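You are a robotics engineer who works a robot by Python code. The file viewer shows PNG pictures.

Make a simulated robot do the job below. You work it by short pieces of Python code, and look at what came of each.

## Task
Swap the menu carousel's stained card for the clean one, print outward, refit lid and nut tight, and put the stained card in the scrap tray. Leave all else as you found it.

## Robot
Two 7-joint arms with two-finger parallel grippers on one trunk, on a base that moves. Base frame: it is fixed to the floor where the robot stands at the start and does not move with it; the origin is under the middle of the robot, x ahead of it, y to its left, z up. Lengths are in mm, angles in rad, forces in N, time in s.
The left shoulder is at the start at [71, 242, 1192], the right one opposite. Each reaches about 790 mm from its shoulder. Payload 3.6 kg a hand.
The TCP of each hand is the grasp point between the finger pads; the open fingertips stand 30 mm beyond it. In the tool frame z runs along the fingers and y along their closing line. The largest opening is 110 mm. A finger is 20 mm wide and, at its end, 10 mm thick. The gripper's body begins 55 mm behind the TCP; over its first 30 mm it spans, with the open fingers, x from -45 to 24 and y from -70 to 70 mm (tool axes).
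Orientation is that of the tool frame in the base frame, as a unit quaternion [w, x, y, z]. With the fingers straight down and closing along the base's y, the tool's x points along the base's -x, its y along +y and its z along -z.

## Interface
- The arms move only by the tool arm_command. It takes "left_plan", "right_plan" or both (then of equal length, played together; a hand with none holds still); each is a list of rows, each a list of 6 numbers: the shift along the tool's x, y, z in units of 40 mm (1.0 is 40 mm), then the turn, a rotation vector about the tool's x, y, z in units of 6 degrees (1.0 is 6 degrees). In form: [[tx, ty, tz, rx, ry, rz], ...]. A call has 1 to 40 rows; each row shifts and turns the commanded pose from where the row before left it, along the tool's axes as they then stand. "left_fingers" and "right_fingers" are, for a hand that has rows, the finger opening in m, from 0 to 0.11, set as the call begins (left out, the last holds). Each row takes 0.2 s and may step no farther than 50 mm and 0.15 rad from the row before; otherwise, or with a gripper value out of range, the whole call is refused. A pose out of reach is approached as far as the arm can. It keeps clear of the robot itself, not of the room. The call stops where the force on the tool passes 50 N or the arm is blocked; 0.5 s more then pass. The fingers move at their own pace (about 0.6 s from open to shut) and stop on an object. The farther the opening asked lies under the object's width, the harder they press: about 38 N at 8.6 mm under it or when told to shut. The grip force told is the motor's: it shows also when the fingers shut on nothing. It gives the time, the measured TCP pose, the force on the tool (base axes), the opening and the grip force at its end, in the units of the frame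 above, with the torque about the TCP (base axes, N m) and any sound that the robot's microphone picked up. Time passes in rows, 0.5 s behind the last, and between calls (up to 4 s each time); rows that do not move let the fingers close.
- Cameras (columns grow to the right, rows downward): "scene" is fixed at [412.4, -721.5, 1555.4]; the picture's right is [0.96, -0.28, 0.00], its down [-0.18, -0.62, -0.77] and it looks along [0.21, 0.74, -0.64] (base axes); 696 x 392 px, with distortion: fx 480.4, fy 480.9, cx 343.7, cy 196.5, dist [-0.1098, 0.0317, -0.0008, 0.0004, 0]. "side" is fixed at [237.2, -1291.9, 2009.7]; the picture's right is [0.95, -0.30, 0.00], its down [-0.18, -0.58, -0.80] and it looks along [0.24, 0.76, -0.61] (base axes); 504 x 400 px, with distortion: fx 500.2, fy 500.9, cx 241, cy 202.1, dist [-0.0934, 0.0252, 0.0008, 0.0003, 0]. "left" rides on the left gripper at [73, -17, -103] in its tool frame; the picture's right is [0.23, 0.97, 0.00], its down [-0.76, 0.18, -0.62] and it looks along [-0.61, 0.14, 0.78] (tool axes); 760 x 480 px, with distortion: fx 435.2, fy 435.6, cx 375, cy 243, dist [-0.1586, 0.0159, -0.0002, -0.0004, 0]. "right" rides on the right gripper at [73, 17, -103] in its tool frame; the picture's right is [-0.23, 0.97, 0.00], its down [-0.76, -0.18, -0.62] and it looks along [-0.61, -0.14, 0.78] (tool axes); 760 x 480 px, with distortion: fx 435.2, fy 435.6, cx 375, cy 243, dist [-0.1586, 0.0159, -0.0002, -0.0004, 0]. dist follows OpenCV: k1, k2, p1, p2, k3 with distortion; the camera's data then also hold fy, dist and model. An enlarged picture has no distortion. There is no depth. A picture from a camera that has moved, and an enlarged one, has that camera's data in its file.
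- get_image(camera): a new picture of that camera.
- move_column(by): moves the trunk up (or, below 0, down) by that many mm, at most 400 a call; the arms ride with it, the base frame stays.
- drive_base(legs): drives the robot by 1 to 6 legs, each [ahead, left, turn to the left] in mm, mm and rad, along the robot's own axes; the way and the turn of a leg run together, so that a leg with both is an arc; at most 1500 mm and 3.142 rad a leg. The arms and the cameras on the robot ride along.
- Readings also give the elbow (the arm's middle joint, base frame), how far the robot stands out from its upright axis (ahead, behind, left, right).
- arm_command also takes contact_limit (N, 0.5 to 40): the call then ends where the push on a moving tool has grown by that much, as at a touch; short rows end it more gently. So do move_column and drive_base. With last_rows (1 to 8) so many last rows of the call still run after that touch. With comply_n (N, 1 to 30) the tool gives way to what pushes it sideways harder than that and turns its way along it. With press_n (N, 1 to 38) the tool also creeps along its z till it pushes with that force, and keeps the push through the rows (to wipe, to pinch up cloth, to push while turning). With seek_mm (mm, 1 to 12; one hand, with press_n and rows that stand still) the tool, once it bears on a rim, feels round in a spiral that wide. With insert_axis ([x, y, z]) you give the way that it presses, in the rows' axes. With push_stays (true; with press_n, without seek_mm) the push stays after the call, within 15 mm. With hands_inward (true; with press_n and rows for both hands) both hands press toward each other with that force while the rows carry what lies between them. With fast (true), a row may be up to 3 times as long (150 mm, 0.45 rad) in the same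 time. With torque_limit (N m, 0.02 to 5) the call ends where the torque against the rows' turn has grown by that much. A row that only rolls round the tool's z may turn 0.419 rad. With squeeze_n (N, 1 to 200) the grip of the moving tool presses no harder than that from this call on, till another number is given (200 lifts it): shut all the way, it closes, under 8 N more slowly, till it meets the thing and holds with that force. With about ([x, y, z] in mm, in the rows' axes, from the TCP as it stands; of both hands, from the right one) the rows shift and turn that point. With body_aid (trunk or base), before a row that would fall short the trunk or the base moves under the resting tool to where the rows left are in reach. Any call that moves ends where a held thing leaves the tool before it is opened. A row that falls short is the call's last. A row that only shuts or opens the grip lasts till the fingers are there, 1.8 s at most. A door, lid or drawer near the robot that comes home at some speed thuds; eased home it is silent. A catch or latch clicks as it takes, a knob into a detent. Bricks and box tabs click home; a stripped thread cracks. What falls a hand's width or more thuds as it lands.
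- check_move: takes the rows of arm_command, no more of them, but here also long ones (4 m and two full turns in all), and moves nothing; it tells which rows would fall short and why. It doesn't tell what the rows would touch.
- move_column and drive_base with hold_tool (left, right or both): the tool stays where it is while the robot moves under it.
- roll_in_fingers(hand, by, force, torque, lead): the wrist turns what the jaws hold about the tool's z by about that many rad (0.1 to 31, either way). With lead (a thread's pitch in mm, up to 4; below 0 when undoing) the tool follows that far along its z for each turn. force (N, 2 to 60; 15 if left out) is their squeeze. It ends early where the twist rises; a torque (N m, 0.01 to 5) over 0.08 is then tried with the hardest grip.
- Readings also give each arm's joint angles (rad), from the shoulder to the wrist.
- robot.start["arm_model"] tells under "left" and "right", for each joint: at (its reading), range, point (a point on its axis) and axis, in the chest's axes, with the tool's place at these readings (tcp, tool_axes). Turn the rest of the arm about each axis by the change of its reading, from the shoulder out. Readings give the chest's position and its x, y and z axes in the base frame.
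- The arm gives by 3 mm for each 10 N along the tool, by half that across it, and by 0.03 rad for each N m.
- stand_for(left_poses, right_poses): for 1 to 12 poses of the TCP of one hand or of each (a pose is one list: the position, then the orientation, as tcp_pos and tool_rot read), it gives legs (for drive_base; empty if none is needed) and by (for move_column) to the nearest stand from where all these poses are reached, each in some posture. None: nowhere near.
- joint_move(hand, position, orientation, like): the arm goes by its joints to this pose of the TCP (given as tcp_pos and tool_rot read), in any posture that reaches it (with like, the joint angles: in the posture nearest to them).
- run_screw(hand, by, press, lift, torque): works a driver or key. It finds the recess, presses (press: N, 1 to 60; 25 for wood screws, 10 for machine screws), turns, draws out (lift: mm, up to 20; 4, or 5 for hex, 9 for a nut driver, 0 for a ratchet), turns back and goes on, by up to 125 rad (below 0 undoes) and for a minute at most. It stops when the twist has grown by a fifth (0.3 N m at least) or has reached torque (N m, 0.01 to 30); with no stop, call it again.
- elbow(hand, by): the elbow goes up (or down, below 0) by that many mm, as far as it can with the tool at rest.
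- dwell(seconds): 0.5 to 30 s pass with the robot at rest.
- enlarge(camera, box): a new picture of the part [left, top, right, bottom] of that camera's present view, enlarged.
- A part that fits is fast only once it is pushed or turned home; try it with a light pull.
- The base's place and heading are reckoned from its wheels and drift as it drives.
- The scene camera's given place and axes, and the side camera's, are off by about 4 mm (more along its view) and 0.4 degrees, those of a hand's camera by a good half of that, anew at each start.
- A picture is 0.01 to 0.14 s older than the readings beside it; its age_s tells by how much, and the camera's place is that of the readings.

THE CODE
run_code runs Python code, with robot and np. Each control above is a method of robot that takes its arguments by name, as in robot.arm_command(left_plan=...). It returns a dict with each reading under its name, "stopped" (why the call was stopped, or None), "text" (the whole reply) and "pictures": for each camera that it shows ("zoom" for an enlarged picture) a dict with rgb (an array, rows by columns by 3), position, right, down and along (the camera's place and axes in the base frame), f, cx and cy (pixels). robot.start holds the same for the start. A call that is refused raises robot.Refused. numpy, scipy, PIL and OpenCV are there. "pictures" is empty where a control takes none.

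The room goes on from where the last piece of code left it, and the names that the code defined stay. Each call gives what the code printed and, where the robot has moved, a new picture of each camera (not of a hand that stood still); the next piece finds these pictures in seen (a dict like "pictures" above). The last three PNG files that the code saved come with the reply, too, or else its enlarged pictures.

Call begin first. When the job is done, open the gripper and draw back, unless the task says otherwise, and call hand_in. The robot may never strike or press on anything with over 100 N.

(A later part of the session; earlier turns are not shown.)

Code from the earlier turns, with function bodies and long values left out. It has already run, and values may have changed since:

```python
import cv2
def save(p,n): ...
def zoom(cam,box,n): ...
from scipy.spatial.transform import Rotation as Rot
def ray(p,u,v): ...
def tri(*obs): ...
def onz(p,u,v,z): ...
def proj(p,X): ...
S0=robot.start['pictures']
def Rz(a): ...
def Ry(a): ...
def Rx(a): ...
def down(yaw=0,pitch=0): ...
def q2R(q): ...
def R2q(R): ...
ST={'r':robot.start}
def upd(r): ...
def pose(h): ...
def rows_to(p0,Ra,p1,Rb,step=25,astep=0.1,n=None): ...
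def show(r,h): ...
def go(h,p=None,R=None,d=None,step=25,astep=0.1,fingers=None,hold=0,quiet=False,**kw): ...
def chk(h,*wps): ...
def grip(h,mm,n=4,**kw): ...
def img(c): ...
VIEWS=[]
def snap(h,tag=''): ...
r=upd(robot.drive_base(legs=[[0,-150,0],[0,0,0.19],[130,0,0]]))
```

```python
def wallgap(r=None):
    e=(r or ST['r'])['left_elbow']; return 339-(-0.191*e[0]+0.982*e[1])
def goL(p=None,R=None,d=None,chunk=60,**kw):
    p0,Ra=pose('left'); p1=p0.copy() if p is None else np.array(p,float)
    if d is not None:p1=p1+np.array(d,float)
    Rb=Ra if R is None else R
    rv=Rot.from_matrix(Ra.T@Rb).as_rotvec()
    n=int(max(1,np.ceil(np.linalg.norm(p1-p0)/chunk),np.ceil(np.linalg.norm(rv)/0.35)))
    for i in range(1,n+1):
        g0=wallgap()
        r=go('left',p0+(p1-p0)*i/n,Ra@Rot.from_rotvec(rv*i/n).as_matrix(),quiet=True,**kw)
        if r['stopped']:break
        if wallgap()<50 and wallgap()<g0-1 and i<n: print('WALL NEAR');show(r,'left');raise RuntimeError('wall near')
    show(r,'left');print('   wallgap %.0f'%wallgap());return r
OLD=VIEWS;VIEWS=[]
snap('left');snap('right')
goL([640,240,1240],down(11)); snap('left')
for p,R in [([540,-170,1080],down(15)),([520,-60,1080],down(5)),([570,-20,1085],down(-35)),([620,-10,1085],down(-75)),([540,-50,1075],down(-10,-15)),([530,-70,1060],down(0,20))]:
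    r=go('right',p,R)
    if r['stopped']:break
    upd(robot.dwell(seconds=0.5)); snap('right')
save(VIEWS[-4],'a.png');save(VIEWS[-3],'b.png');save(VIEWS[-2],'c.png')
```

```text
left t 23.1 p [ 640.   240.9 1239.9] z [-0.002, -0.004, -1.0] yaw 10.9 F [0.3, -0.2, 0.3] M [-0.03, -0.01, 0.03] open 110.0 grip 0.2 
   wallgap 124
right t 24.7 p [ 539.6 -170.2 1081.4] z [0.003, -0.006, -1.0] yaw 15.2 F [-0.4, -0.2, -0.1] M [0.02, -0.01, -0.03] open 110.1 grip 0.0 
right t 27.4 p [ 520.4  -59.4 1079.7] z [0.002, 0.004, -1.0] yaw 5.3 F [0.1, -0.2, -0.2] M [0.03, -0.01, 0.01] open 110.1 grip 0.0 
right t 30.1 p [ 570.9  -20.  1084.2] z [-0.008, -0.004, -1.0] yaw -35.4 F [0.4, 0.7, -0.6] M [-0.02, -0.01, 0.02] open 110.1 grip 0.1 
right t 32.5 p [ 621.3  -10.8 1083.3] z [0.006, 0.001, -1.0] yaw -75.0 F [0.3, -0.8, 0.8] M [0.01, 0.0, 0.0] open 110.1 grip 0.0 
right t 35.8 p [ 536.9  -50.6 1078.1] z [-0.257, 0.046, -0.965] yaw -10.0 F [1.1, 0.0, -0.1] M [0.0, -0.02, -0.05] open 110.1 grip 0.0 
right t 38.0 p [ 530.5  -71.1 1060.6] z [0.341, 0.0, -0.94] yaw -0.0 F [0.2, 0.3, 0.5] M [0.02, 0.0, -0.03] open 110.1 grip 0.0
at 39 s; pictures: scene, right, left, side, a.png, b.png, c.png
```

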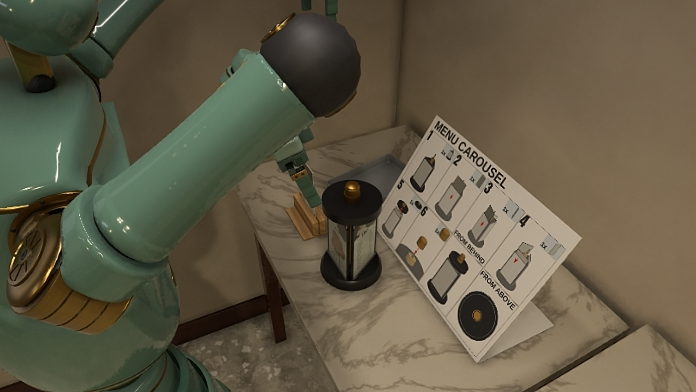

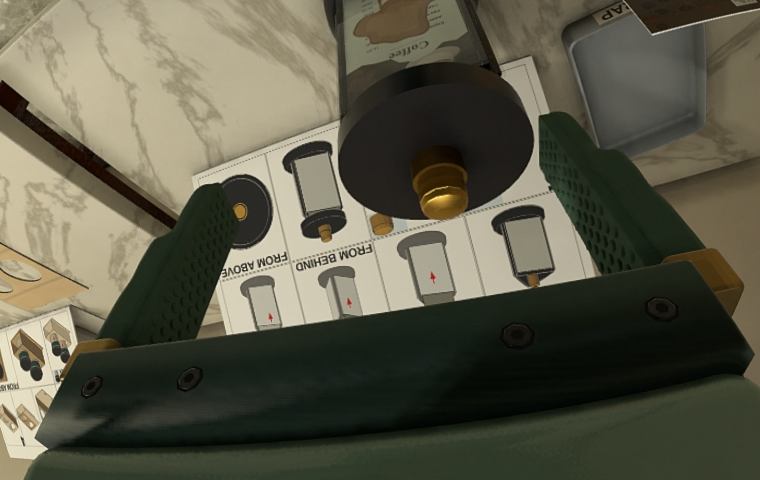

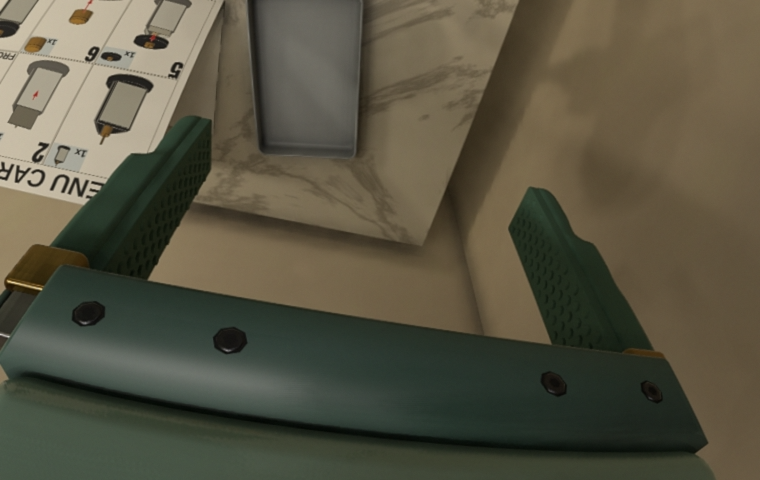

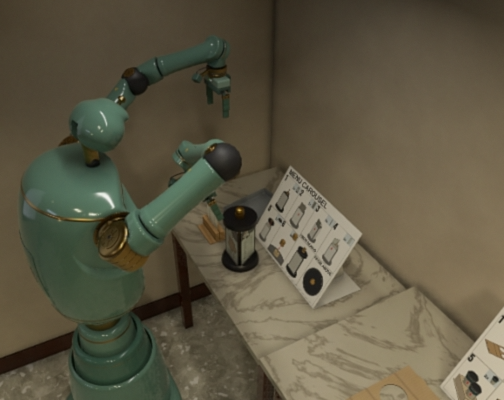

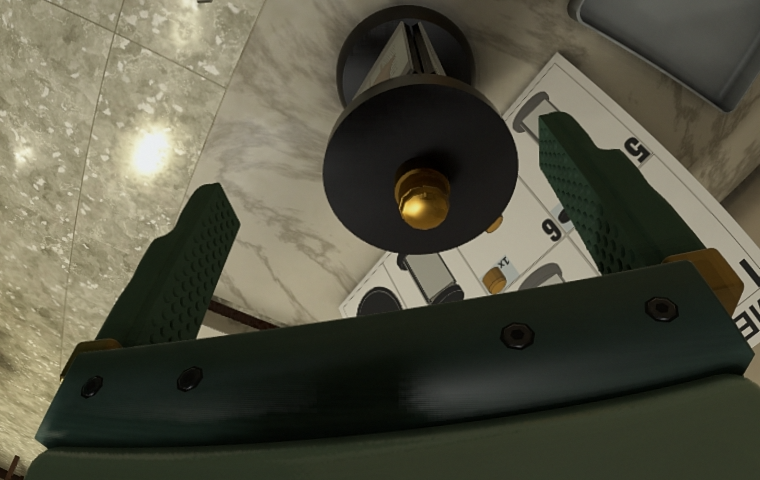

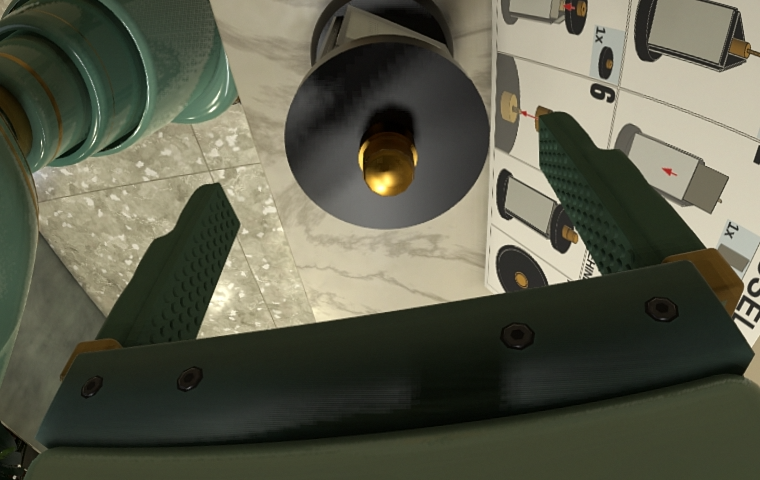

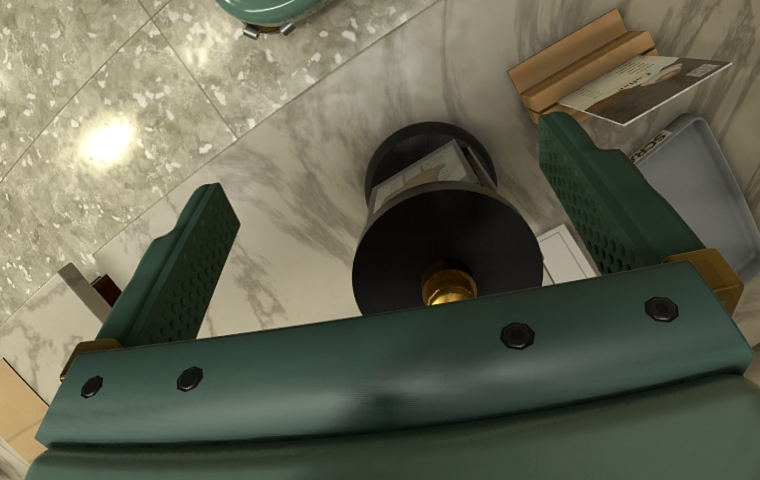

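```python
go('right',[540,-120,1130],down(0))
go('right',[620,-390,1180],down(0))
for p,R in [([530,110,1150],down(11)),([500,90,1070],down(11)),([520,-30,1080],down(11)),([550,-90,1085],down(45)),([610,-100,1085],down(80)),([550,0,1080],down(20,-15)),([560,60,1080],down(-30))]:
    r=goL(p,R,chunk=90)
    if r['stopped']:break
    upd(robot.dwell(seconds=0.5)); snap('left')
save(VIEWS[-6],'a.png');save(VIEWS[-5],'b.png');save(VIEWS[-3],'c.png')
```

```text
right t 40.4 p [ 539.  -121.9 1131.1] z [-0.0, 0.002, -1.0] yaw 0.3 F [0.4, 0.3, 0.0] M [0.01, 0.01, -0.04] open 110.1 grip 0.1 
right t 43.4 p [ 618.9 -391.  1179.7] z [-0.004, -0.006, -1.0] yaw -0.2 F [0.3, -0.3, -0.5] M [-0.04, 0.02, -0.01] open 110.1 grip 0.0 
left t 46.7 p [ 531.7  111.1 1149.2] z [0.0, 0.0, -1.0] yaw 11.0 F [1.0, 0.1, 0.2] M [0.01, 0.03, -0.01] open 110.0 grip 0.0 
   wallgap 79
left t 48.4 p [ 499.3   90.1 1068.1] z [-0.0, 0.002, -1.0] yaw 11.0 F [0.6, 0.3, -0.4] M [-0.03, 0.04, 0.0] open 110.0 grip 0.0 
   wallgap 71
left t 51.0 p [ 522.6  -30.  1078.8] z [0.004, 0.004, -1.0] yaw 11.1 F [0.1, 0.6, 0.1] M [-0.03, 0.0, -0.01] open 110.0 grip 0.2 
   wallgap 188
left t 53.7 p [ 549.4  -89.4 1085.8] z [-0.005, 0.002, -1.0] yaw 44.9 F [0.6, 0.2, 0.0] M [0.0, -0.02, -0.01] open 110.0 grip 0.0 
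   wallgap 255
left t 56.9 p [ 610.6  -98.5 1086.9] z [-0.005, -0.004, -1.0] yaw 80.3 F [-0.5, 0.8, 0.6] M [0.0, -0.02, -0.02] open 110.0 grip 0.2 
   wallgap 299
left t 61.7 p [ 552.5   -1.  1079.9] z [-0.242, -0.088, -0.966] yaw 19.6 F [0.0, 0.5, 0.2] M [0.0, 0.03, 0.0] open 110.0 grip 0.0 
   wallgap 178
left t 66.0 p [ 558.6   58.6 1079.3] z [0.003, -0.003, -1.0] yaw -30.3 F [0.0, -0.5, 0.3] M [0.0, 0.0, 0.0] open 110.0 grip 0.1 
   wallgap 123
at 66 s; pictures: scene, right, left, side, a.png, b.png, c.png
```

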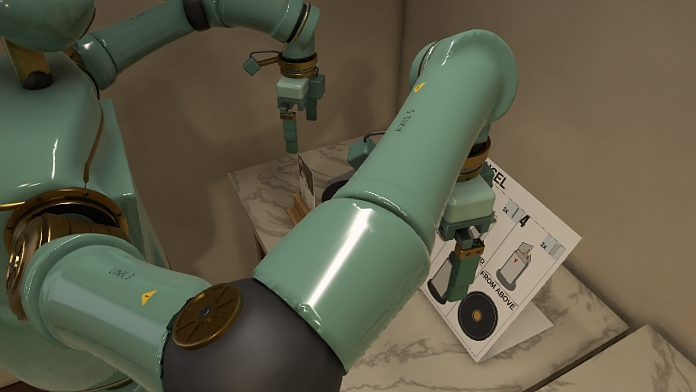

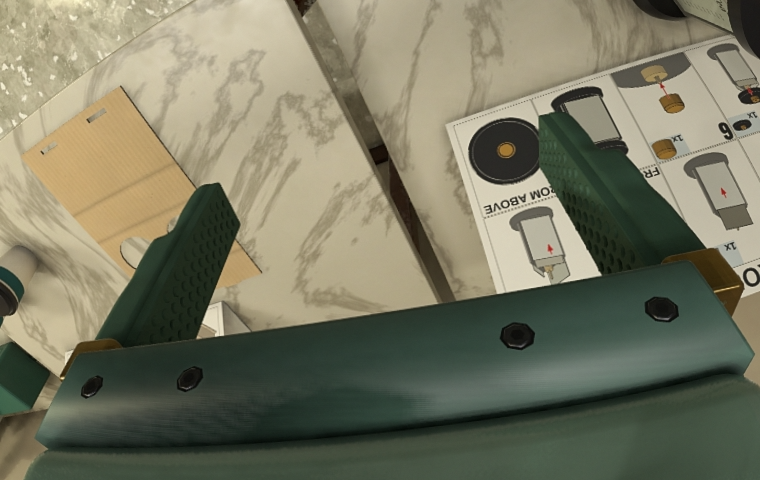

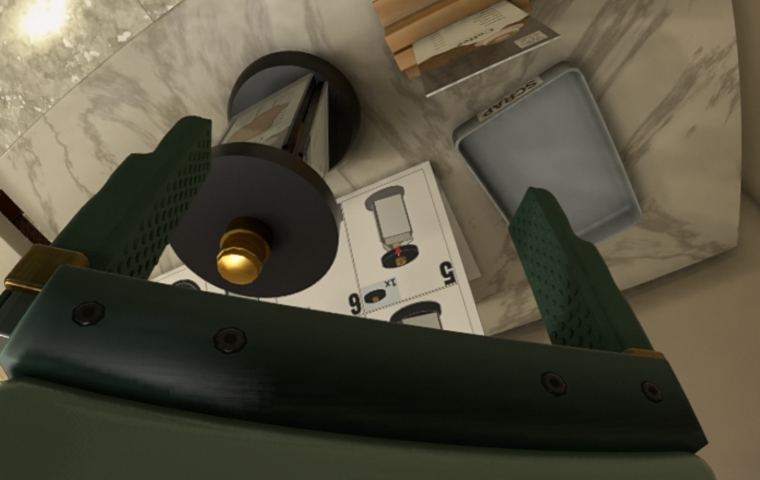

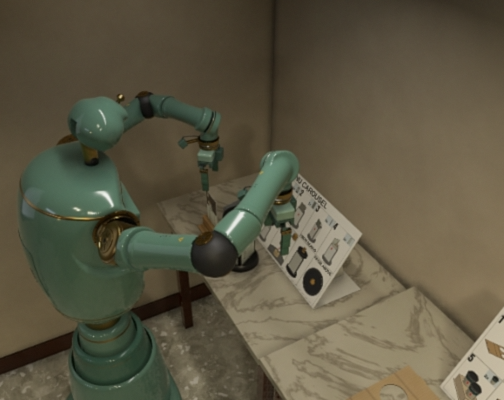

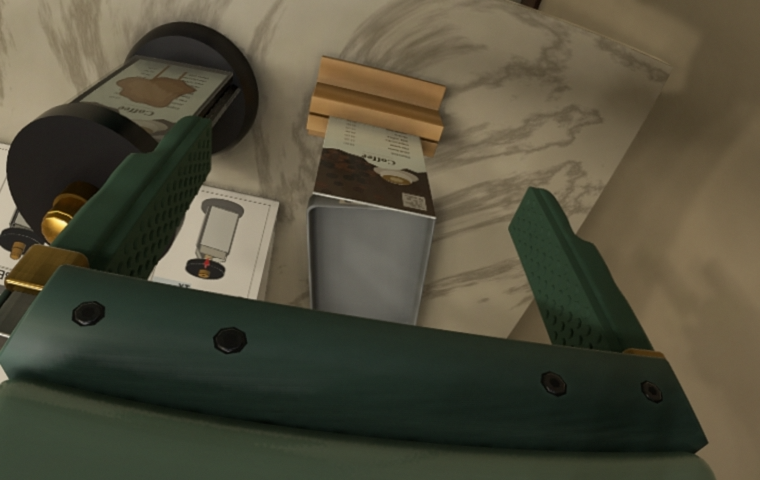

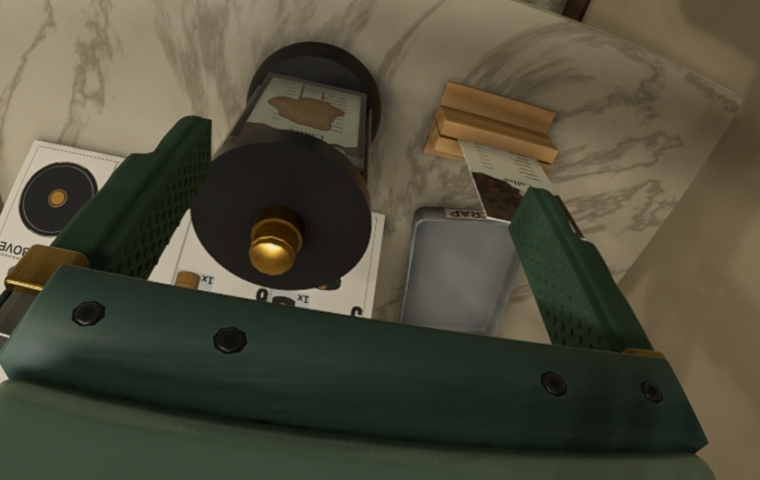

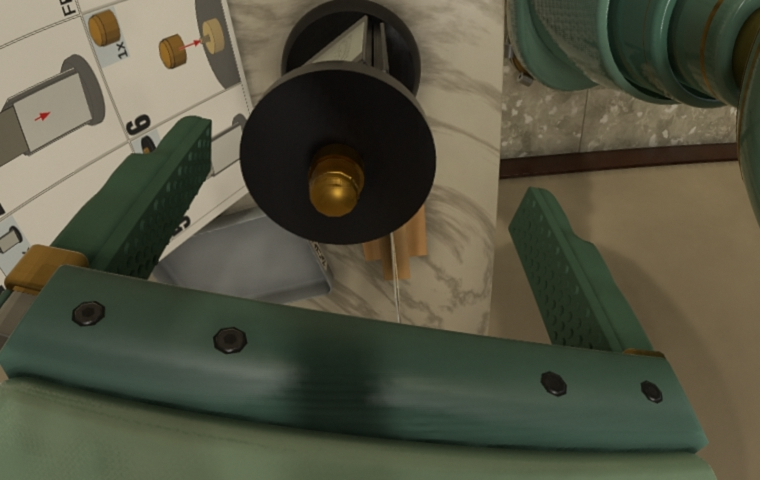

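```python
print(ST['r']['right_elbow'])
from scipy.optimize import least_squares
from scipy.sparse import lil_matrix
MASK={}
m=np.full((480,760),255,np.uint8)
cv2.fillPoly(m,[np.array([(0,480),(0,400),(60,335),(140,230),(195,175),(225,175),(248,220),(215,328),(590,268),(530,175),(530,105),(572,105),(635,150),(715,240),(760,270),(760,480)])],0);MASK['right']=m
m=np.full((480,760),255,np.uint8)
cv2.fillPoly(m,[np.array([(0,480),(0,250),(45,235),(120,150),(180,108),(220,110),(220,180),(165,272),(545,335),(500,230),(522,178),(552,182),(605,240),(675,345),(720,440),(720,480)])],0);MASK['left']=m
sift=cv2.SIFT_create(contrastThreshold=0.012)
def feats(p):
    g=cv2.cvtColor(p['rgb'],cv2.COLOR_RGB2GRAY)
    k,d=sift.detectAndCompute(g,MASK[p['hand']]);return np.array([x.pt for x in k])-0.25,d
FE=[feats(p) for p in VIEWS];print([len(f[0]) for f in FE])
def rays(p,uv):
    K=np.array([[p['f'],0,p['cx']],[0,p['fy'],p['cy']],[0,0,1.]])
    xy=cv2.undistortPointsIter(uv.reshape(-1,1,2).astype(float),K,np.array(p['dist'],float),None,None,(3,50,1e-9))[:,0]
    return np.c_[xy,np.ones(len(xy))]
def camR(p): return np.stack([p['right'],p['down'],p['along']],1)
XY=[rays(p,f[0]) for p,f in zip(VIEWS,FE)]
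bf=cv2.BFMatcher();PAIRS=[]
for i in range(len(VIEWS)):
  for j in range(i+1,len(VIEWS)):
    ms=[a for a,b in bf.knnMatch(FE[i][1],FE[j][1],k=2) if a.distance<0.75*b.distance]
    if not ms: continue
    a=np.array([x.queryIdx for x in ms]);b=np.array([x.trainIdx for x in ms])
    d1=XY[i][a]@camR(VIEWS[i]).T;d2=XY[j][b]@camR(VIEWS[j]).T
    d1/=np.linalg.norm(d1,axis=1)[:,None];d2/=np.linalg.norm(d2,axis=1)[:,None]
    o1,o2=VIEWS[i]['position'],VIEWS[j]['position'];n=np.cross(d1,d2);nn=(n*n).sum(1)
    t1=(np.cross(o2-o1,d2)*n).sum(1)/nn;t2=(np.cross(o2-o1,d1)*n).sum(1)/nn
    P1=o1+d1*t1[:,None];P2=o2+d2*t2[:,None];P=(P1+P2)/2
    ok=(t1>100)&(t2>100)&(np.linalg.norm(P1-P2,axis=1)<9)&(P[:,2]>735)&(P[:,2]<1050)&(nn>0.01)
    for k in np.where(ok)[0]:PAIRS.append((i,a[k],j,b[k],P[k]))
print(len(PAIRS))
par={}
def find(x):
    while par.setdefault(x,x)!=x:x=par[x]
    return x
for i,a,j,b,P in PAIRS:par[find((i,a))]=find((j,b))
TR={}
for i,a,j,b,P in PAIRS:
    t=TR.setdefault(find((i,a)),[set(),[]]);t[0]|={(i,a),(j,b)};t[1].append(P)
TR=[(sorted(s),np.median(P,0)) for s,P in TR.values() if len(s)==len({v for v,_ in s}) and len(s)>=3]
print(len(TR),np.bincount([v for s,_ in TR for v,_ in s]))
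```

```text
[410.2, -581.5, 1326.9]
[882, 2091, 533, 1635, 1775, 2102, 1615, 2373, 1460, 985, 843, 934, 1173, 1013, 1107, 1327]
6074
858 [217 256 139 350 320 193 142 159 316 264 204 268 133  88 215 229]
at 66 s; pictures: none, as the robot has not moved
```

```python
import scipy.sparse as sp, scipy.sparse.linalg as spl
nv=len(VIEWS)
OV=np.array([v for s,_ in TR for v,_ in s]);OP=np.array([k for k,(s,_) in enumerate(TR) for _ in s]);OXY=np.array([XY[v][a][:2] for s,_ in TR for v,a in s])
HI={'left':0,'right':1}
def camof(p,mt,dv=np.zeros(6)):
    Rc=camR(p);U,_,Vt=np.linalg.svd(Rc);Rc=U@Vt
    return p['position']+Rc@mt[:3]+dv[:3], Rot.from_rotvec(dv[3:]/1000).as_matrix()@Rc@Rot.from_rotvec(mt[3:]/1000).as_matrix()
def resid(c,P):
    cs=[camof(p,c[6*HI[p['hand']]:6*HI[p['hand']]+6],c[12+6*i:18+6*i]) for i,p in enumerate(VIEWS)]
    O=np.array([x[0] for x in cs])[OV];R=np.array([x[1] for x in cs])[OV]
    q=np.einsum('nij,ni->nj',R,P[OP]-O);return (q[:,:2]/q[:,2:]-OXY)*435
c=np.zeros(12+6*nv);P=np.array([t[1] for t in TR])
prior=np.r_[[1/3,1/3,1/3,1/5,1/5,1/5]*2,[1/.25,1/.25,1/.25,1/1.2,1/1.2,1/1.2]*nv]
for it in range(14):
    e=resid(c,P);en=np.linalg.norm(e,axis=1);w=1/np.sqrt(1+(en/(3 if it<3 else 0.6))**2)/0.6
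    Jc=np.stack([((resid(c+1e-3*np.eye(len(c))[k],P)-e)/1e-3*w[:,None]).ravel() for k in range(len(c))],1)
    Jp=np.stack([((resid(c,P+1e-3*np.eye(3)[k])-e)/1e-3*w[:,None]).ravel() for k in range(3)],1)
    rows=np.repeat(np.arange(len(Jp)),3);cols=(np.repeat(OP,2)[:,None]*3+np.arange(3)).ravel()
    J=sp.hstack([sp.csr_matrix(Jc),sp.csr_matrix((Jp.ravel(),(rows,cols)),shape=(len(Jp),P.size))]).tocsc()
    H=J.T@J+sp.diags(np.r_[prior**2,np.full(P.size,1e-4)]);g=J.T@(e*w[:,None]).ravel();g[:len(c)]+=prior**2*c
    dx=-spl.spsolve(H.tocsc(),g);c+=dx[:len(c)];P+=dx[len(c):].reshape(-1,3)
print('median err',np.median(en));print(c[:12].reshape(2,6));print(c[12:].reshape(-1,6))
E=np.zeros((H.shape[0],12));E[:12]=np.eye(12);print('sd',np.sqrt(np.diag(spl.splu(H.tocsc()).solve(E)[:12])))
t=P[(P[:,2]<772)&(P[:,2]>750)];A=np.c_[t[:,0]-600,t[:,1],np.ones(len(t))]
k=np.ones(len(t),bool)
for _ in range(6):
    s=np.linalg.lstsq(A[k],t[k,2],rcond=None)[0];k=abs(A@s-t[:,2])<1.5
print('table',s[:2]*1000,s[2],k.sum())
MT={'left':c[:6].copy(),'right':c[6:12].copy()}
def fix(p,h,dv=np.zeros(6)):
    o,R=camof(p,MT[h],dv);q=dict(p);q.update(position=o,right=R[:,0],down=R[:,1],along=R[:,2]);return q
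VF=[fix(p,p['hand'],c[12+6*i:18+6*i]) for i,p in enumerate(VIEWS)]
```

```text
median err 0.1867508184804633
[[ 0.22  1.2  -2.39 -1.59  1.44 -0.98]
 [-0.37  1.67  0.56 -6.08 -2.3  -2.99]]
[[-0.28 -0.17  0.61 -0.82 -0.27 -0.24]
 [ 0.07  0.04 -0.39  0.99  0.16  0.97]
 [ 0.03 -0.15 -0.02 -2.45  0.4  -0.5 ]
 [ 0.04 -0.06  0.29 -1.35 -0.65  0.48]
 [-0.31 -0.11  0.26 -1.35  0.5  -0.99]
 [ 0.21 -0.32 -0.05 -0.28 -0.77 -0.96]
 [ 0.02  0.53 -0.03  1.87  0.41  0.43]
 [ 0.16 -0.04 -0.45 -0.11 -0.17 -1.36]
 [ 0.01  0.07  0.34  0.45 -2.04  1.74]
 [ 0.43  0.45 -0.25  2.2  -1.49 -1.01]
 [ 0.24 -0.05 -0.16  0.35 -0.96  0.05]
 [-0.06  0.24 -0.15  1.19  0.27  0.36]
 [-0.07 -0.29  0.11 -1.1   0.93  0.63]
 [-0.17  0.04  0.1   1.02  1.5   0.89]
 [-0.07 -0.04 -0.19 -0.6   0.87  0.76]
 [-0.26 -0.13 -0.   -0.77  0.82 -0.74]]
sd [0.38 0.55 0.68 0.86 0.97 1.1  0.37 0.57 0.66 0.91 1.03 1.12]
table [ 1.5  -0.22] 763.5202602214956 532
at 66 s; pictures: none, as the robot has not moved
```

```python
from scipy.ndimage import map_coordinates, gaussian_filter
def circ(c,r,z,n=90,a0=0,a1=360):
    a=np.radians(np.linspace(a0,a1,n));return np.c_[c[0]+r*np.cos(a),c[1]+r*np.sin(a),np.full(n,z)]
def overlay(p,curves,box=None,s=3,gam=0.7):
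    im=(255*(p['rgb']/255.)**gam).astype(np.uint8)
    if box is None: box=[0,0,im.shape[1],im.shape[0]]
    box=[int(b) for b in box]
    M=np.array([[s,0,-box[0]*s],[0,s,-box[1]*s]],float)
    im=cv2.warpAffine(im,M,(int((box[2]-box[0])*s),int((box[3]-box[1])*s)),flags=cv2.INTER_CUBIC)
    cols=[(255,0,0),(0,255,0),(0,160,255),(255,255,0),(255,0,255),(0,255,255)]
    for i,cv in enumerate(curves):
        for u,v in (proj(p,cv)-box[:2])*s: cv2.circle(im,(int(round(u)),int(round(v))),1,cols[i%6],-1)
    return im
def edgepts(p,c,r,z,a0,a1,rng=8,sign=1,n=40,thr=6):
    g=gaussian_filter(p['rgb'].astype(float).mean(2),0.7)
    uv=proj(p,circ(c,r,z,n,a0,a1));uv2=proj(p,circ(c,r+1,z,n,a0,a1));out=[]
    for a,b in zip(uv,uv2):
        d=(b-a)/np.linalg.norm(b-a);t=np.arange(-rng,rng,0.2);q=a+t[:,None]*d
        if q.min()<2 or q[:,0].max()>757 or q[:,1].max()>477:continue
        if p.get('dist') is not None and 'hand' in p and MASK[p['hand']][q[:,1].astype(int),q[:,0].astype(int)].min()==0:continue
        gr=np.gradient(map_coordinates(g,[q[:,1],q[:,0]],order=3,prefilter=False),t)*sign;k=gr.argmax()
        if gr[k]>thr and 0<k<len(t)-1:out.append(q[k])
    return np.array(out).reshape(-1,2)
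def fitcirc(views,x0,side,half=60,rngs=(14,6,3,2),sign=1):
    x=np.array(x0,float)
    for rng in rngs:
        O=[];D=[]
        for p in views:
            a=np.degrees(np.arctan2(x[1]-p['position'][1],x[0]-p['position'][0]))+(0 if side=='far' else 180)
            for u,v in edgepts(p,x,x[2],x[3],a-half,a+half,rng,sign):
                o,d=ray(p,u,v);O.append(o);D.append(d)
        O=np.array(O);D=np.array(D)
        f=lambda x:np.linalg.norm((O+D*((x[3]-O[:,2])/D[:,2])[:,None])[:,:2]-x[:2],axis=1)-x[2]
        s=least_squares(f,x,loss='cauchy',f_scale=0.4);x=s.x
    print(x,len(O),np.median(abs(s.fun)));return x
for i,p in enumerate(VF):print(i,p['hand'],p['tcp'])
print('nut',tri((VF[5],424,209),(VF[6],389,176),(VF[8],444,204),(VF[11],271,256),(VF[13],333,197),(VF[15],238,268)))
use=[VF[i] for i in (3,4,5,6,7,8,10,11,12,13,14,15)]
LID=fitcirc(use,[626,-47,58,960],'far',85)
BASE=fitcirc(use,[LID[0],LID[1],63,764],'near',70)
save(np.hstack([overlay(VF[i],[circ(LID,LID[2],LID[3]),circ(BASE,BASE[2],BASE[3])],b,2.5) for i,b in ((5,[300,0,540,280]),(11,[170,30,410,310]))]),'a.png')
```

```text
0 left [ 598.6  168.1 1222.1]
1 right [ 629.7 -194.3 1160.8]
2 left [ 640.   240.9 1239.9]
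3 right [ 539.9 -170.5 1081.6]
4 right [ 519.9  -59.1 1079.2]
5 right [ 570.8  -20.  1084.2]
6 right [ 621.3  -11.  1083.5]
7 right [ 538.2  -47.9 1076. ]
8 right [ 530.5  -71.2 1060.7]
9 left [ 531.8  111.2 1149.3]
10 left [ 499.3   90.2 1068.5]
11 left [ 522.3  -30.  1079.3]
12 left [ 549.3  -89.1 1085.9]
13 left [ 610.3  -98.8 1087. ]
14 left [ 551.1    0.2 1079.4]
15 left [ 559.1   58.8 1078.8]
nut (array([629.04, -48.48, 993.27]), array([0.46, 1.23, 0.92, 0.41, 0.79, 0.78]))
[629.   -48.29  58.77 961.77] 276 0.16776336439030715
[629.22 -48.3   67.43 766.  ] 394 0.0044851831153849275
at 66 s; pictures: a.png
```

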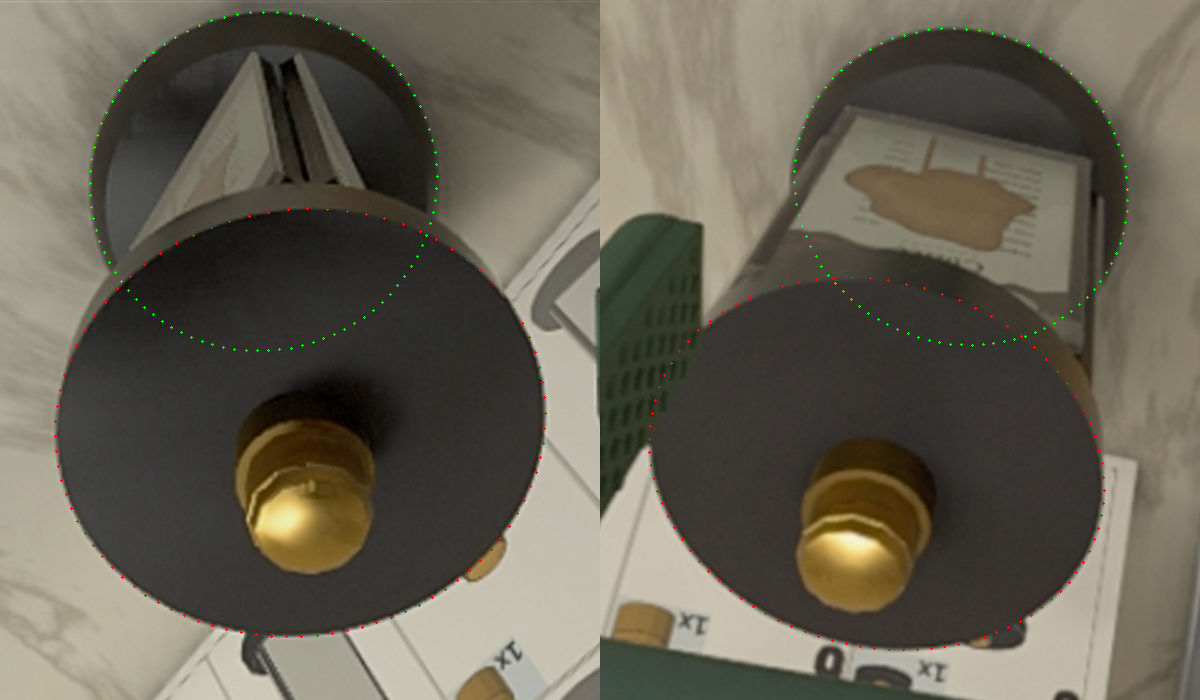

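```python
C=np.array([629.1,-48.3])
def zfix(cam,box,n=None):
    p=dict(robot.enlarge(camera=cam,box=[int(b) for b in box])['pictures']['zoom'])
    if cam in MT:
        full=img(cam); q=fix(full,cam); dR=camR(q)@camR(full).T
        p.update(position=p['position']+q['position']-full['position'],right=dR@p['right'],down=dR@p['down'],along=dR@p['along'])
    if n:save(p,n)
    return p
def zat(cam,X,w,n=None):
    full=img(cam); full=fix(full,cam) if cam in MT else full
    u,v=proj(full,X)[0];H,W=full['rgb'].shape[:2];h=w*H/W
    u=np.clip(u,w/2,W-w/2);v=np.clip(v,h/2,H-h/2)
    return zfix(cam,[u-w/2,v-h/2,u+w/2,v+h/2],n)
z=zat('left',[*C,978],140)
save(overlay(z,[circ(C,15,961.8,40),circ(C,15,974,40),circ(C,12.5,974,40),circ(C,12.5,988,40),circ(C,11.5,993,40)],s=1.5),'a.png')
print('card TR',tri((VF[10],314,193),(VF[11],487,218),(VF[15],427,96),(VF[7],625,124),(VF[8],652,34)))
print('card TL',tri((VF[10],435,218),(VF[11],584,238),(VF[15],560,36),(VF[7],733,62)))
print('tray',tri((VF[0],294,47),(VF[15],453,137),(VF[11],416,209)),tri((VF[0],402,53),(VF[15],577,63)),tri((VF[0],298,201),(VF[2],260,153),(VF[5],727,110)),tri((VF[0],390,205),(VF[2],355,157),(VF[15],640,219)))
print('sheet',tri((VF[0],265,54),(VF[15],429,161),(VF[10],278,201)),tri((VF[1],346,170),(VF[5],340,308)), tri((VF[0],195,281),(S0['scene'],437,114)))
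```

```text
card TR (array([582.07,  84.78, 936.56]), array([0.34, 0.54, 0.53, 0.56, 0.55]))
card TL (array([566.98, 165.23, 936.79]), array([0.25, 0.87, 0.48, 0.92]))
tray (array([694.83, 101.3 , 768.48]), array([1.18, 1.95, 0.94])) (array([639.04, 223.03, 801.14]), array([0.66, 0.66])) (array([891.35, 176.42, 790.92]), array([3.3 , 2.38, 2.95])) (array([843.4 , 300.25, 794.16]), array([3.45, 1.72, 3.22]))
sheet (array([716.41,  70.34, 768.62]), array([0.42, 1.18, 0.88])) (array([ 780.53, -336.76,  775.16]), array([0.27, 0.27])) (array([ 860.01,   95.71, 1028.57]), array([1.65, 1.65]))
at 66 s; pictures: a.png
```

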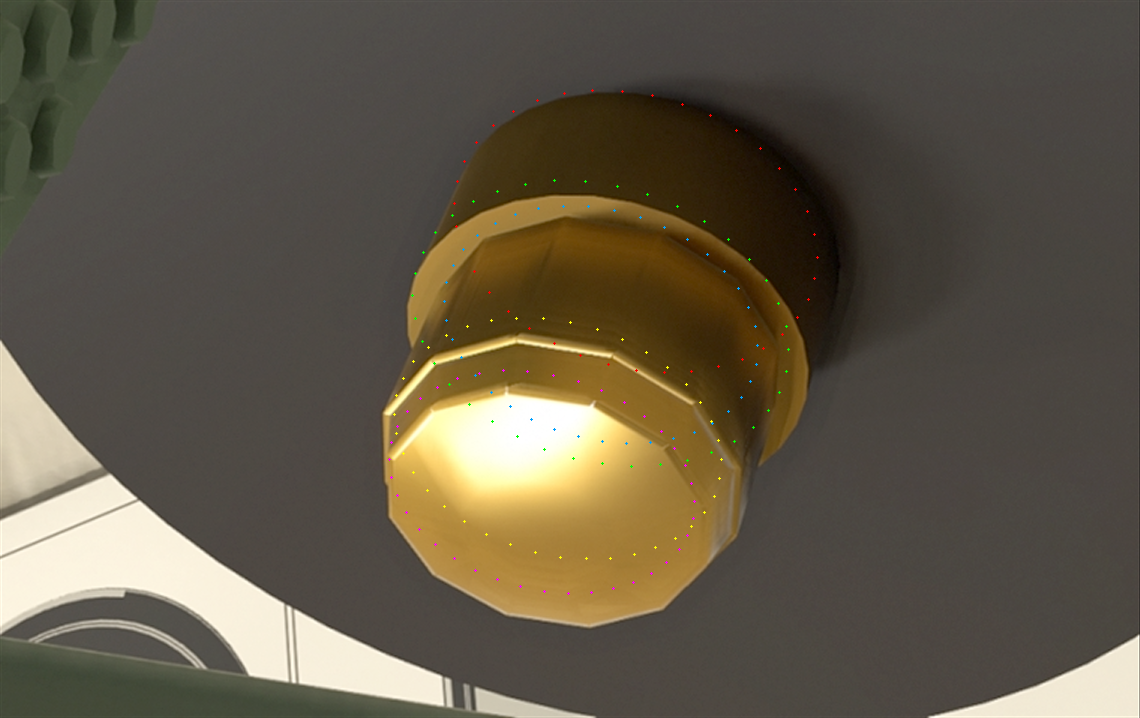

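```python
def fitrz(p,pts,s=1,x0=(13,990),c=None):
    c=C if c is None else c
    f=lambda x:[np.linalg.norm(onz(p,u/s,v/s,x[1])[:2]-c)-x[0] for u,v in pts]
    r=least_squares(f,x0);P=np.array([onz(p,u/s,v/s,r.x[1])[:2]-c for u,v in pts])
    print(r.x,r.fun,np.degrees(np.arctan2(P[:,1],P[:,0])).round(0));return r.x
fitrz(z,[(508,386),(595,401),(667,446),(664,610),(590,626),(507,615),(433,577),(390,516),(392,459),(432,409)],1.5)
fitrz(z,[(384,414),(432,357),(519,334),(615,353),(696,402),(739,468),(739,535)],1.5)
fitrz(z,[(408,310),(440,232),(500,203),(570,195),(660,213),(740,261),(795,330),(808,385),(790,440)],1.5)
fitrz(z,[(440,289),(484,238),(567,218),(663,236),(742,287),(777,349)],1.5)
for u,v in [(453,137),(577,63),(640,219)]: print(onz(VF[15],u,v,790))
for u,v in [(290,50),(404,56),(297,203),(391,206)]: print(onz(VF[0],u,v,790))
```

```text
[ 12.16 995.55] [-0.    0.47  0.73  1.31  0.6   0.13 -0.25 -0.9  -1.28 -0.81] [ 160.  131.  102.   19.   -9.  -38.  -69. -102. -134. -168.]
[ 14.05 991.47] [-1.35 -0.9  -0.27  0.04  0.51  0.81  1.16] [-134. -168.  160.  131.  102.   75.   47.]
[ 16.15 977.02] [-1.57 -0.63 -0.5  -0.26  0.04  0.19  0.66  1.01  1.06] [-124. -159.  179.  158.  134.  108.   81.   61.   40.]
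[ 13.27 975.81] [-0.57 -0.61 -0.61 -0.14  0.69  1.24] [-133. -164.  162.  129.   97.   70.]
[686.17 100.55 790.  ]
[642.91 227.56 790.  ]
[848.46 299.56 790.  ]
[692.59  99.69 790.  ]
[644.12 228.16 790.  ]
[899.4  178.03 790.  ]
[847.43 307.27 790.  ]
at 66 s; pictures: none, as the robot has not moved
```

```python
full=img('left');ff=fix(full,'left')
print({k:v for k,v in z.items() if k!='rgb'}); print(ff['position'],VF[15]['position'],ff['along']*1000,VF[15]['along']*1000)
def warp_to(z,p):
    H,W=z['rgb'].shape[:2];u,v=np.meshgrid(np.arange(W),np.arange(H))
    d=((u-z['cx'])/z['f'])[...,None]*z['right']+((v-z['cy'])/z.get('fy',z['f']))[...,None]*z['down']+z['along']
    uv=proj(p,p['position']+d.reshape(-1,3)*300).reshape(H,W,2).astype(np.float32)
    return cv2.remap(p['rgb'],uv[...,0],uv[...,1],cv2.INTER_CUBIC)
for p in (ff,VF[15]):
    w=warp_to(z,p);print(cv2.phaseCorrelate(w.mean(2),z['rgb'].mean(2),cv2.createHanningWindow(w.shape[1::-1],cv2.CV_64F)))
cs=[circ(C,16,961.8,40),circ(C,16,977,40),circ(C,12,995.5,40),circ(C,58.8,961.8,120)]
save(overlay(VF[15],cs,[160,130,350,305],4),'a.png')
save(overlay(VF[6],cs,[280,30,500,240],4),'b.png')
```

```text
{'position': array([ 488.03,   82.48, 1184.51]), 'right': array([ 0.29,  0.96, -0.  ]), 'down': array([ 0.74, -0.23,  0.63]), 'along': array([ 0.6 , -0.19, -0.78]), 'f': 2236.8, 'cx': 1084.8, 'cy': 201.8, 'age_s': 0.116}
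[ 488.03   82.48 1184.51] [ 487.77   82.35 1184.5 ] [ 600.95 -185.57 -777.45] [ 600.18 -186.61 -777.79]
((1.148155279877642, 2.9492410206740374), 0.3973035387010475)
((6.604635409983473, 3.1676272841218065), 0.338797097699366)
at 66 s; pictures: a.png, b.png
```

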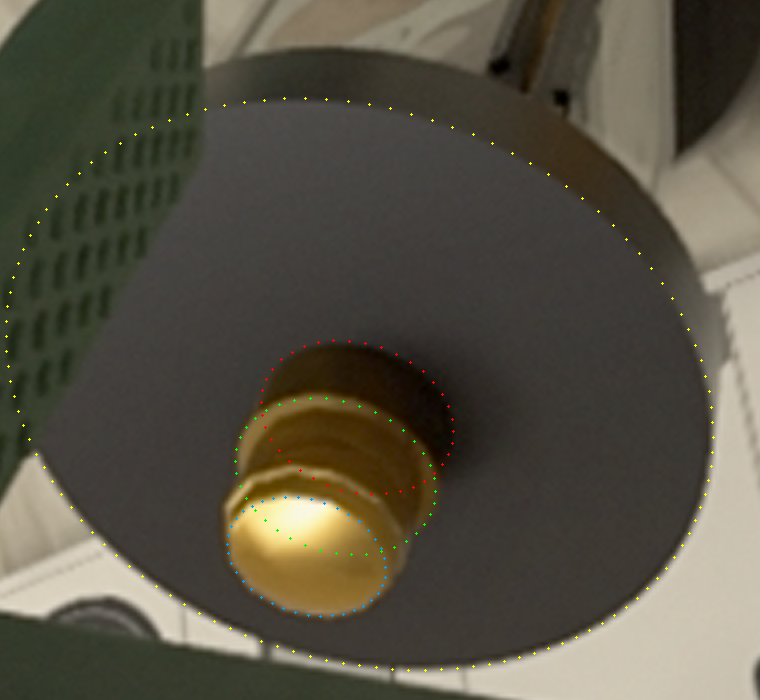

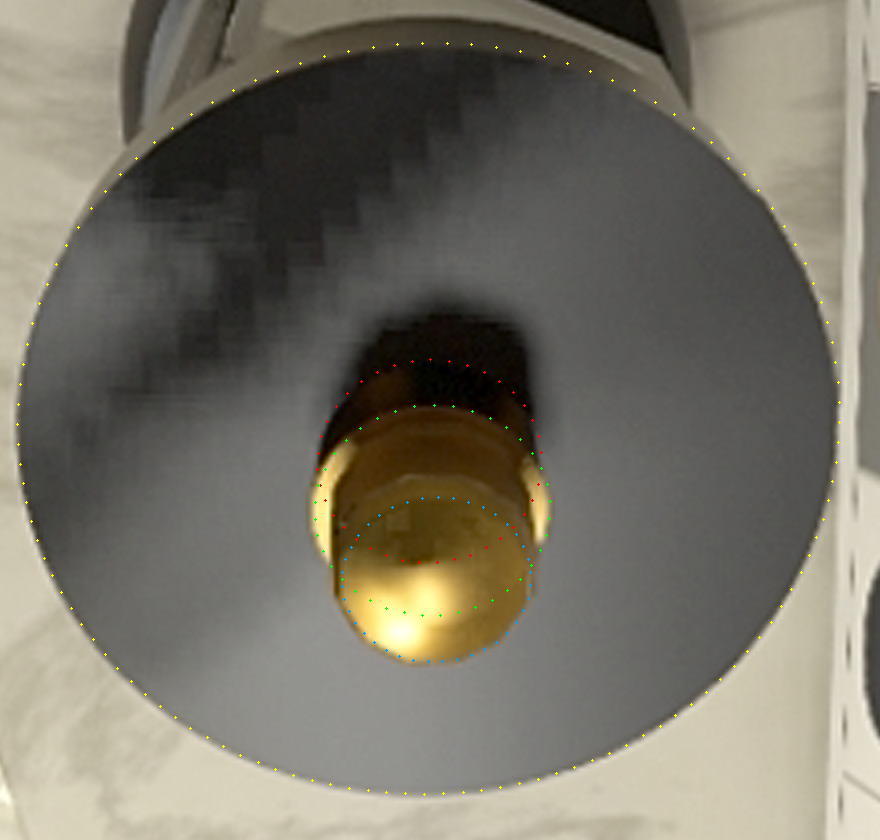

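```python
goL([640,150,1140],down(-50))
goL([650,230,1130],down(-85,15))
r=go('right',[600,-200,1120],down(-30))
r=go('right',[*C,1060],down(-58.8),fingers=50)
print(r['text'])
```

```text
left t 69.0 p [ 641.8  150.7 1139. ] z [-0.002, 0.001, -1.0] yaw -50.2 F [0.3, 0.0, -0.8] M [0.03, 0.01, -0.02] open 110.0 grip 0.1 
   wallgap 125
left t 71.7 p [ 649.9  228.8 1131. ] z [0.026, -0.256, -0.966] yaw -85.1 F [0.4, 0.6, -0.1] M [0.02, -0.01, 0.03] open 110.0 grip 0.1 
   wallgap 88
right t 74.0 p [ 600.1 -196.3 1119.6] z [-0.001, 0.004, -1.0] yaw -30.1 F [0.0, -0.1, 0.3] M [0.0, -0.02, 0.0] open 110.1 grip 0.0 
right t 76.5 p [ 629.9  -50.1 1060.5] z [0.003, -0.002, -1.0] yaw -58.8 F [-0.1, 0.0, -0.8] M [0.01, -0.02, 0.01] open 50.1 grip 0.2 
time_s: 76.5
left_tcp_pos: [651.4, 231.0, 1129.9]
left_tool_rot: [0.096, 0.67, 0.731, -0.084]
left_ft_force: [-0.5, 0.2, 0.7]
left_moment: [0.01, -0.01, -0.03]
left_opening: 110.0
left_grip_force: 0.0
left_joint angles: [1.679, 0.611, -1.063, 1.164, 2.515, -2.428, -0.157]
left_elbow: [384.6, 328.9, 1199.2]
right_tcp_pos: [629.9, -50.1, 1060.5]
right_tool_rot: [0.002, 0.491, 0.871, 0.0]
right_ft_force: [-0.1, 0.0, -0.8]
right_moment: [0.01, -0.02, 0.01]
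right_opening: 50.1
right_grip_force: 0.2
right_joint angles: [2.014, 0.185, -1.822, 1.407, -1.773, 1.726, -1.29]
right_elbow: [543.0, -320.2, 1280.8]
right joints allow a turn about the tool's z of: [4.712, -1.571]
trunk travel left (down, up): [-307.0, 456.0]
robot x, y, heading: [127.1, -127.6, 0.193]
stands out: [655.0, 309.0, 476.0, 340.0]
chest position: [175.3, -118.3, 1196.9]
chest axes: [[0.9721, 0.1885, -0.1397], [-0.1904, 0.9817, -0.0002], [0.1371, 0.0268, 0.9902]]
stops so far: 1
at 76 s; pictures: scene, right, left, side
```

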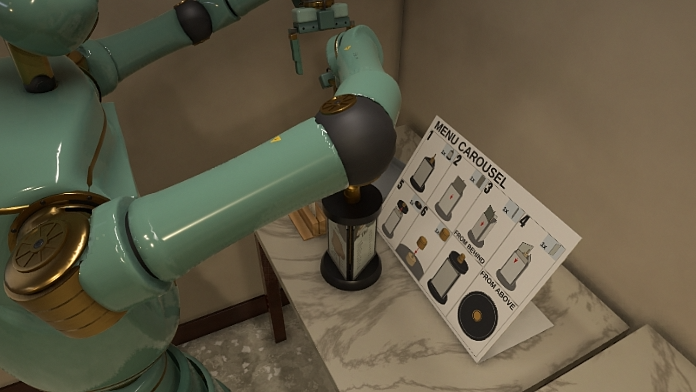

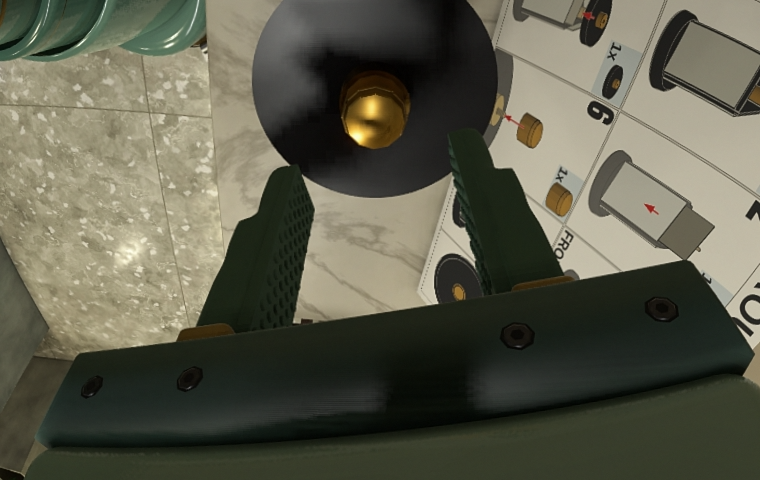

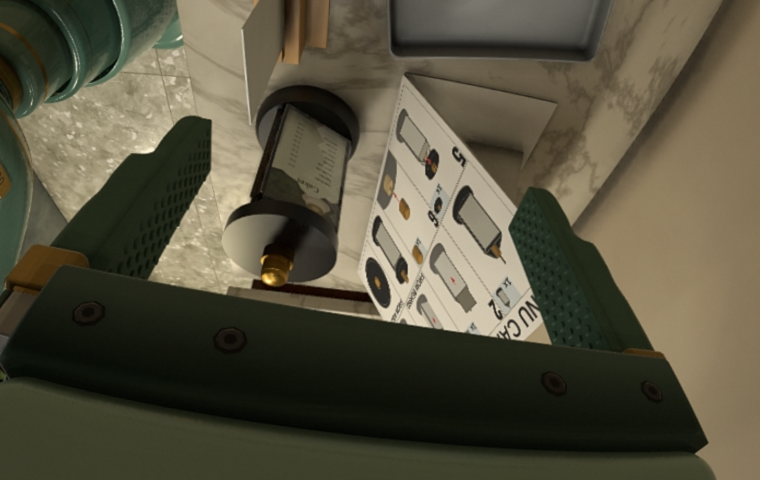

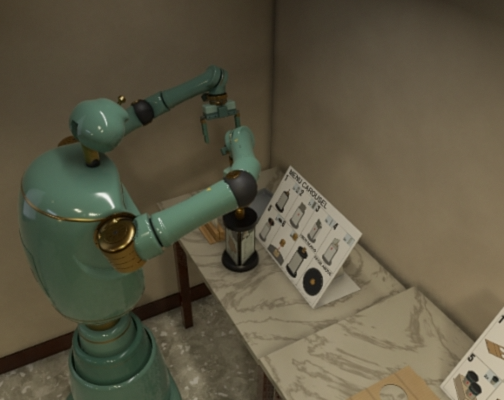

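```python
def settle(h,p,R,tol=0.5,atol=0.3,n=4,quiet=False,**kw):
    for i in range(n):
        p0,Ra=pose(h)
        if np.linalg.norm(p0-p)<tol and np.degrees(Rot.from_matrix(Ra.T@R).magnitude())<atol:break
        r=go(h,p,R,quiet=True,hold=1,**kw)
        if r['stopped']:break
    if not quiet:show(ST['r'],h)
    return ST['r']
goL([650,200,1060],down(-95,28))
zat('left',[*C,880],260,'a.png')
RN=down(-58.8)
settle('right',np.array([*C,1032]),RN)
go('right',[*C,1010],RN,step=6,contact_limit=5)
settle('right',np.array([*C,1010]),RN)
z=zat('left',[*C,985],110)
p,R=pose('right')
tips=np.array([p+R@np.array([x,y,30]) for y in (-25,25) for x in np.linspace(-10,10,11)])
save(overlay(z,[tips,circ(C,16,976.5,40),circ(C,12,995,40)],s=1.3),'b.png')
zr=zat('right',[*C,985],300);save(overlay(zr,[tips,circ(C,16,976.5,40),circ(C,12,995,40)],s=1.3),'c.png')
```

```text
left t 78.0 p [ 651.2  198.7 1059.6] z [-0.044, -0.462, -0.886] yaw -95.1 F [-0.6, 0.1, 0.5] M [-0.01, -0.01, -0.02] open 110.0 grip 0.1 
   wallgap 98
right t 80.6 p [ 627.9  -48.2 1031.1] z [0.002, -0.001, -1.0] yaw -58.8 F [0.7, 0.2, 0.5] M [0.01, -0.01, -0.02] open 50.1 grip 0.1 
right t 81.8 p [ 628.1  -48.7 1011.4] z [0.002, -0.001, -1.0] yaw -58.8 F [0.4, 0.4, -0.2] M [-0.02, -0.01, -0.02] open 50.1 grip 0.1 
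right t 84.1 p [ 629.2  -48.1 1010.2] z [-0.001, -0.002, -1.0] yaw -58.8 F [0.8, 0.0, 0.2] M [-0.01, -0.01, 0.0] open 50.1 grip 0.0
at 84 s; pictures: scene, right, left, side, a.png, b.png, c.png
```

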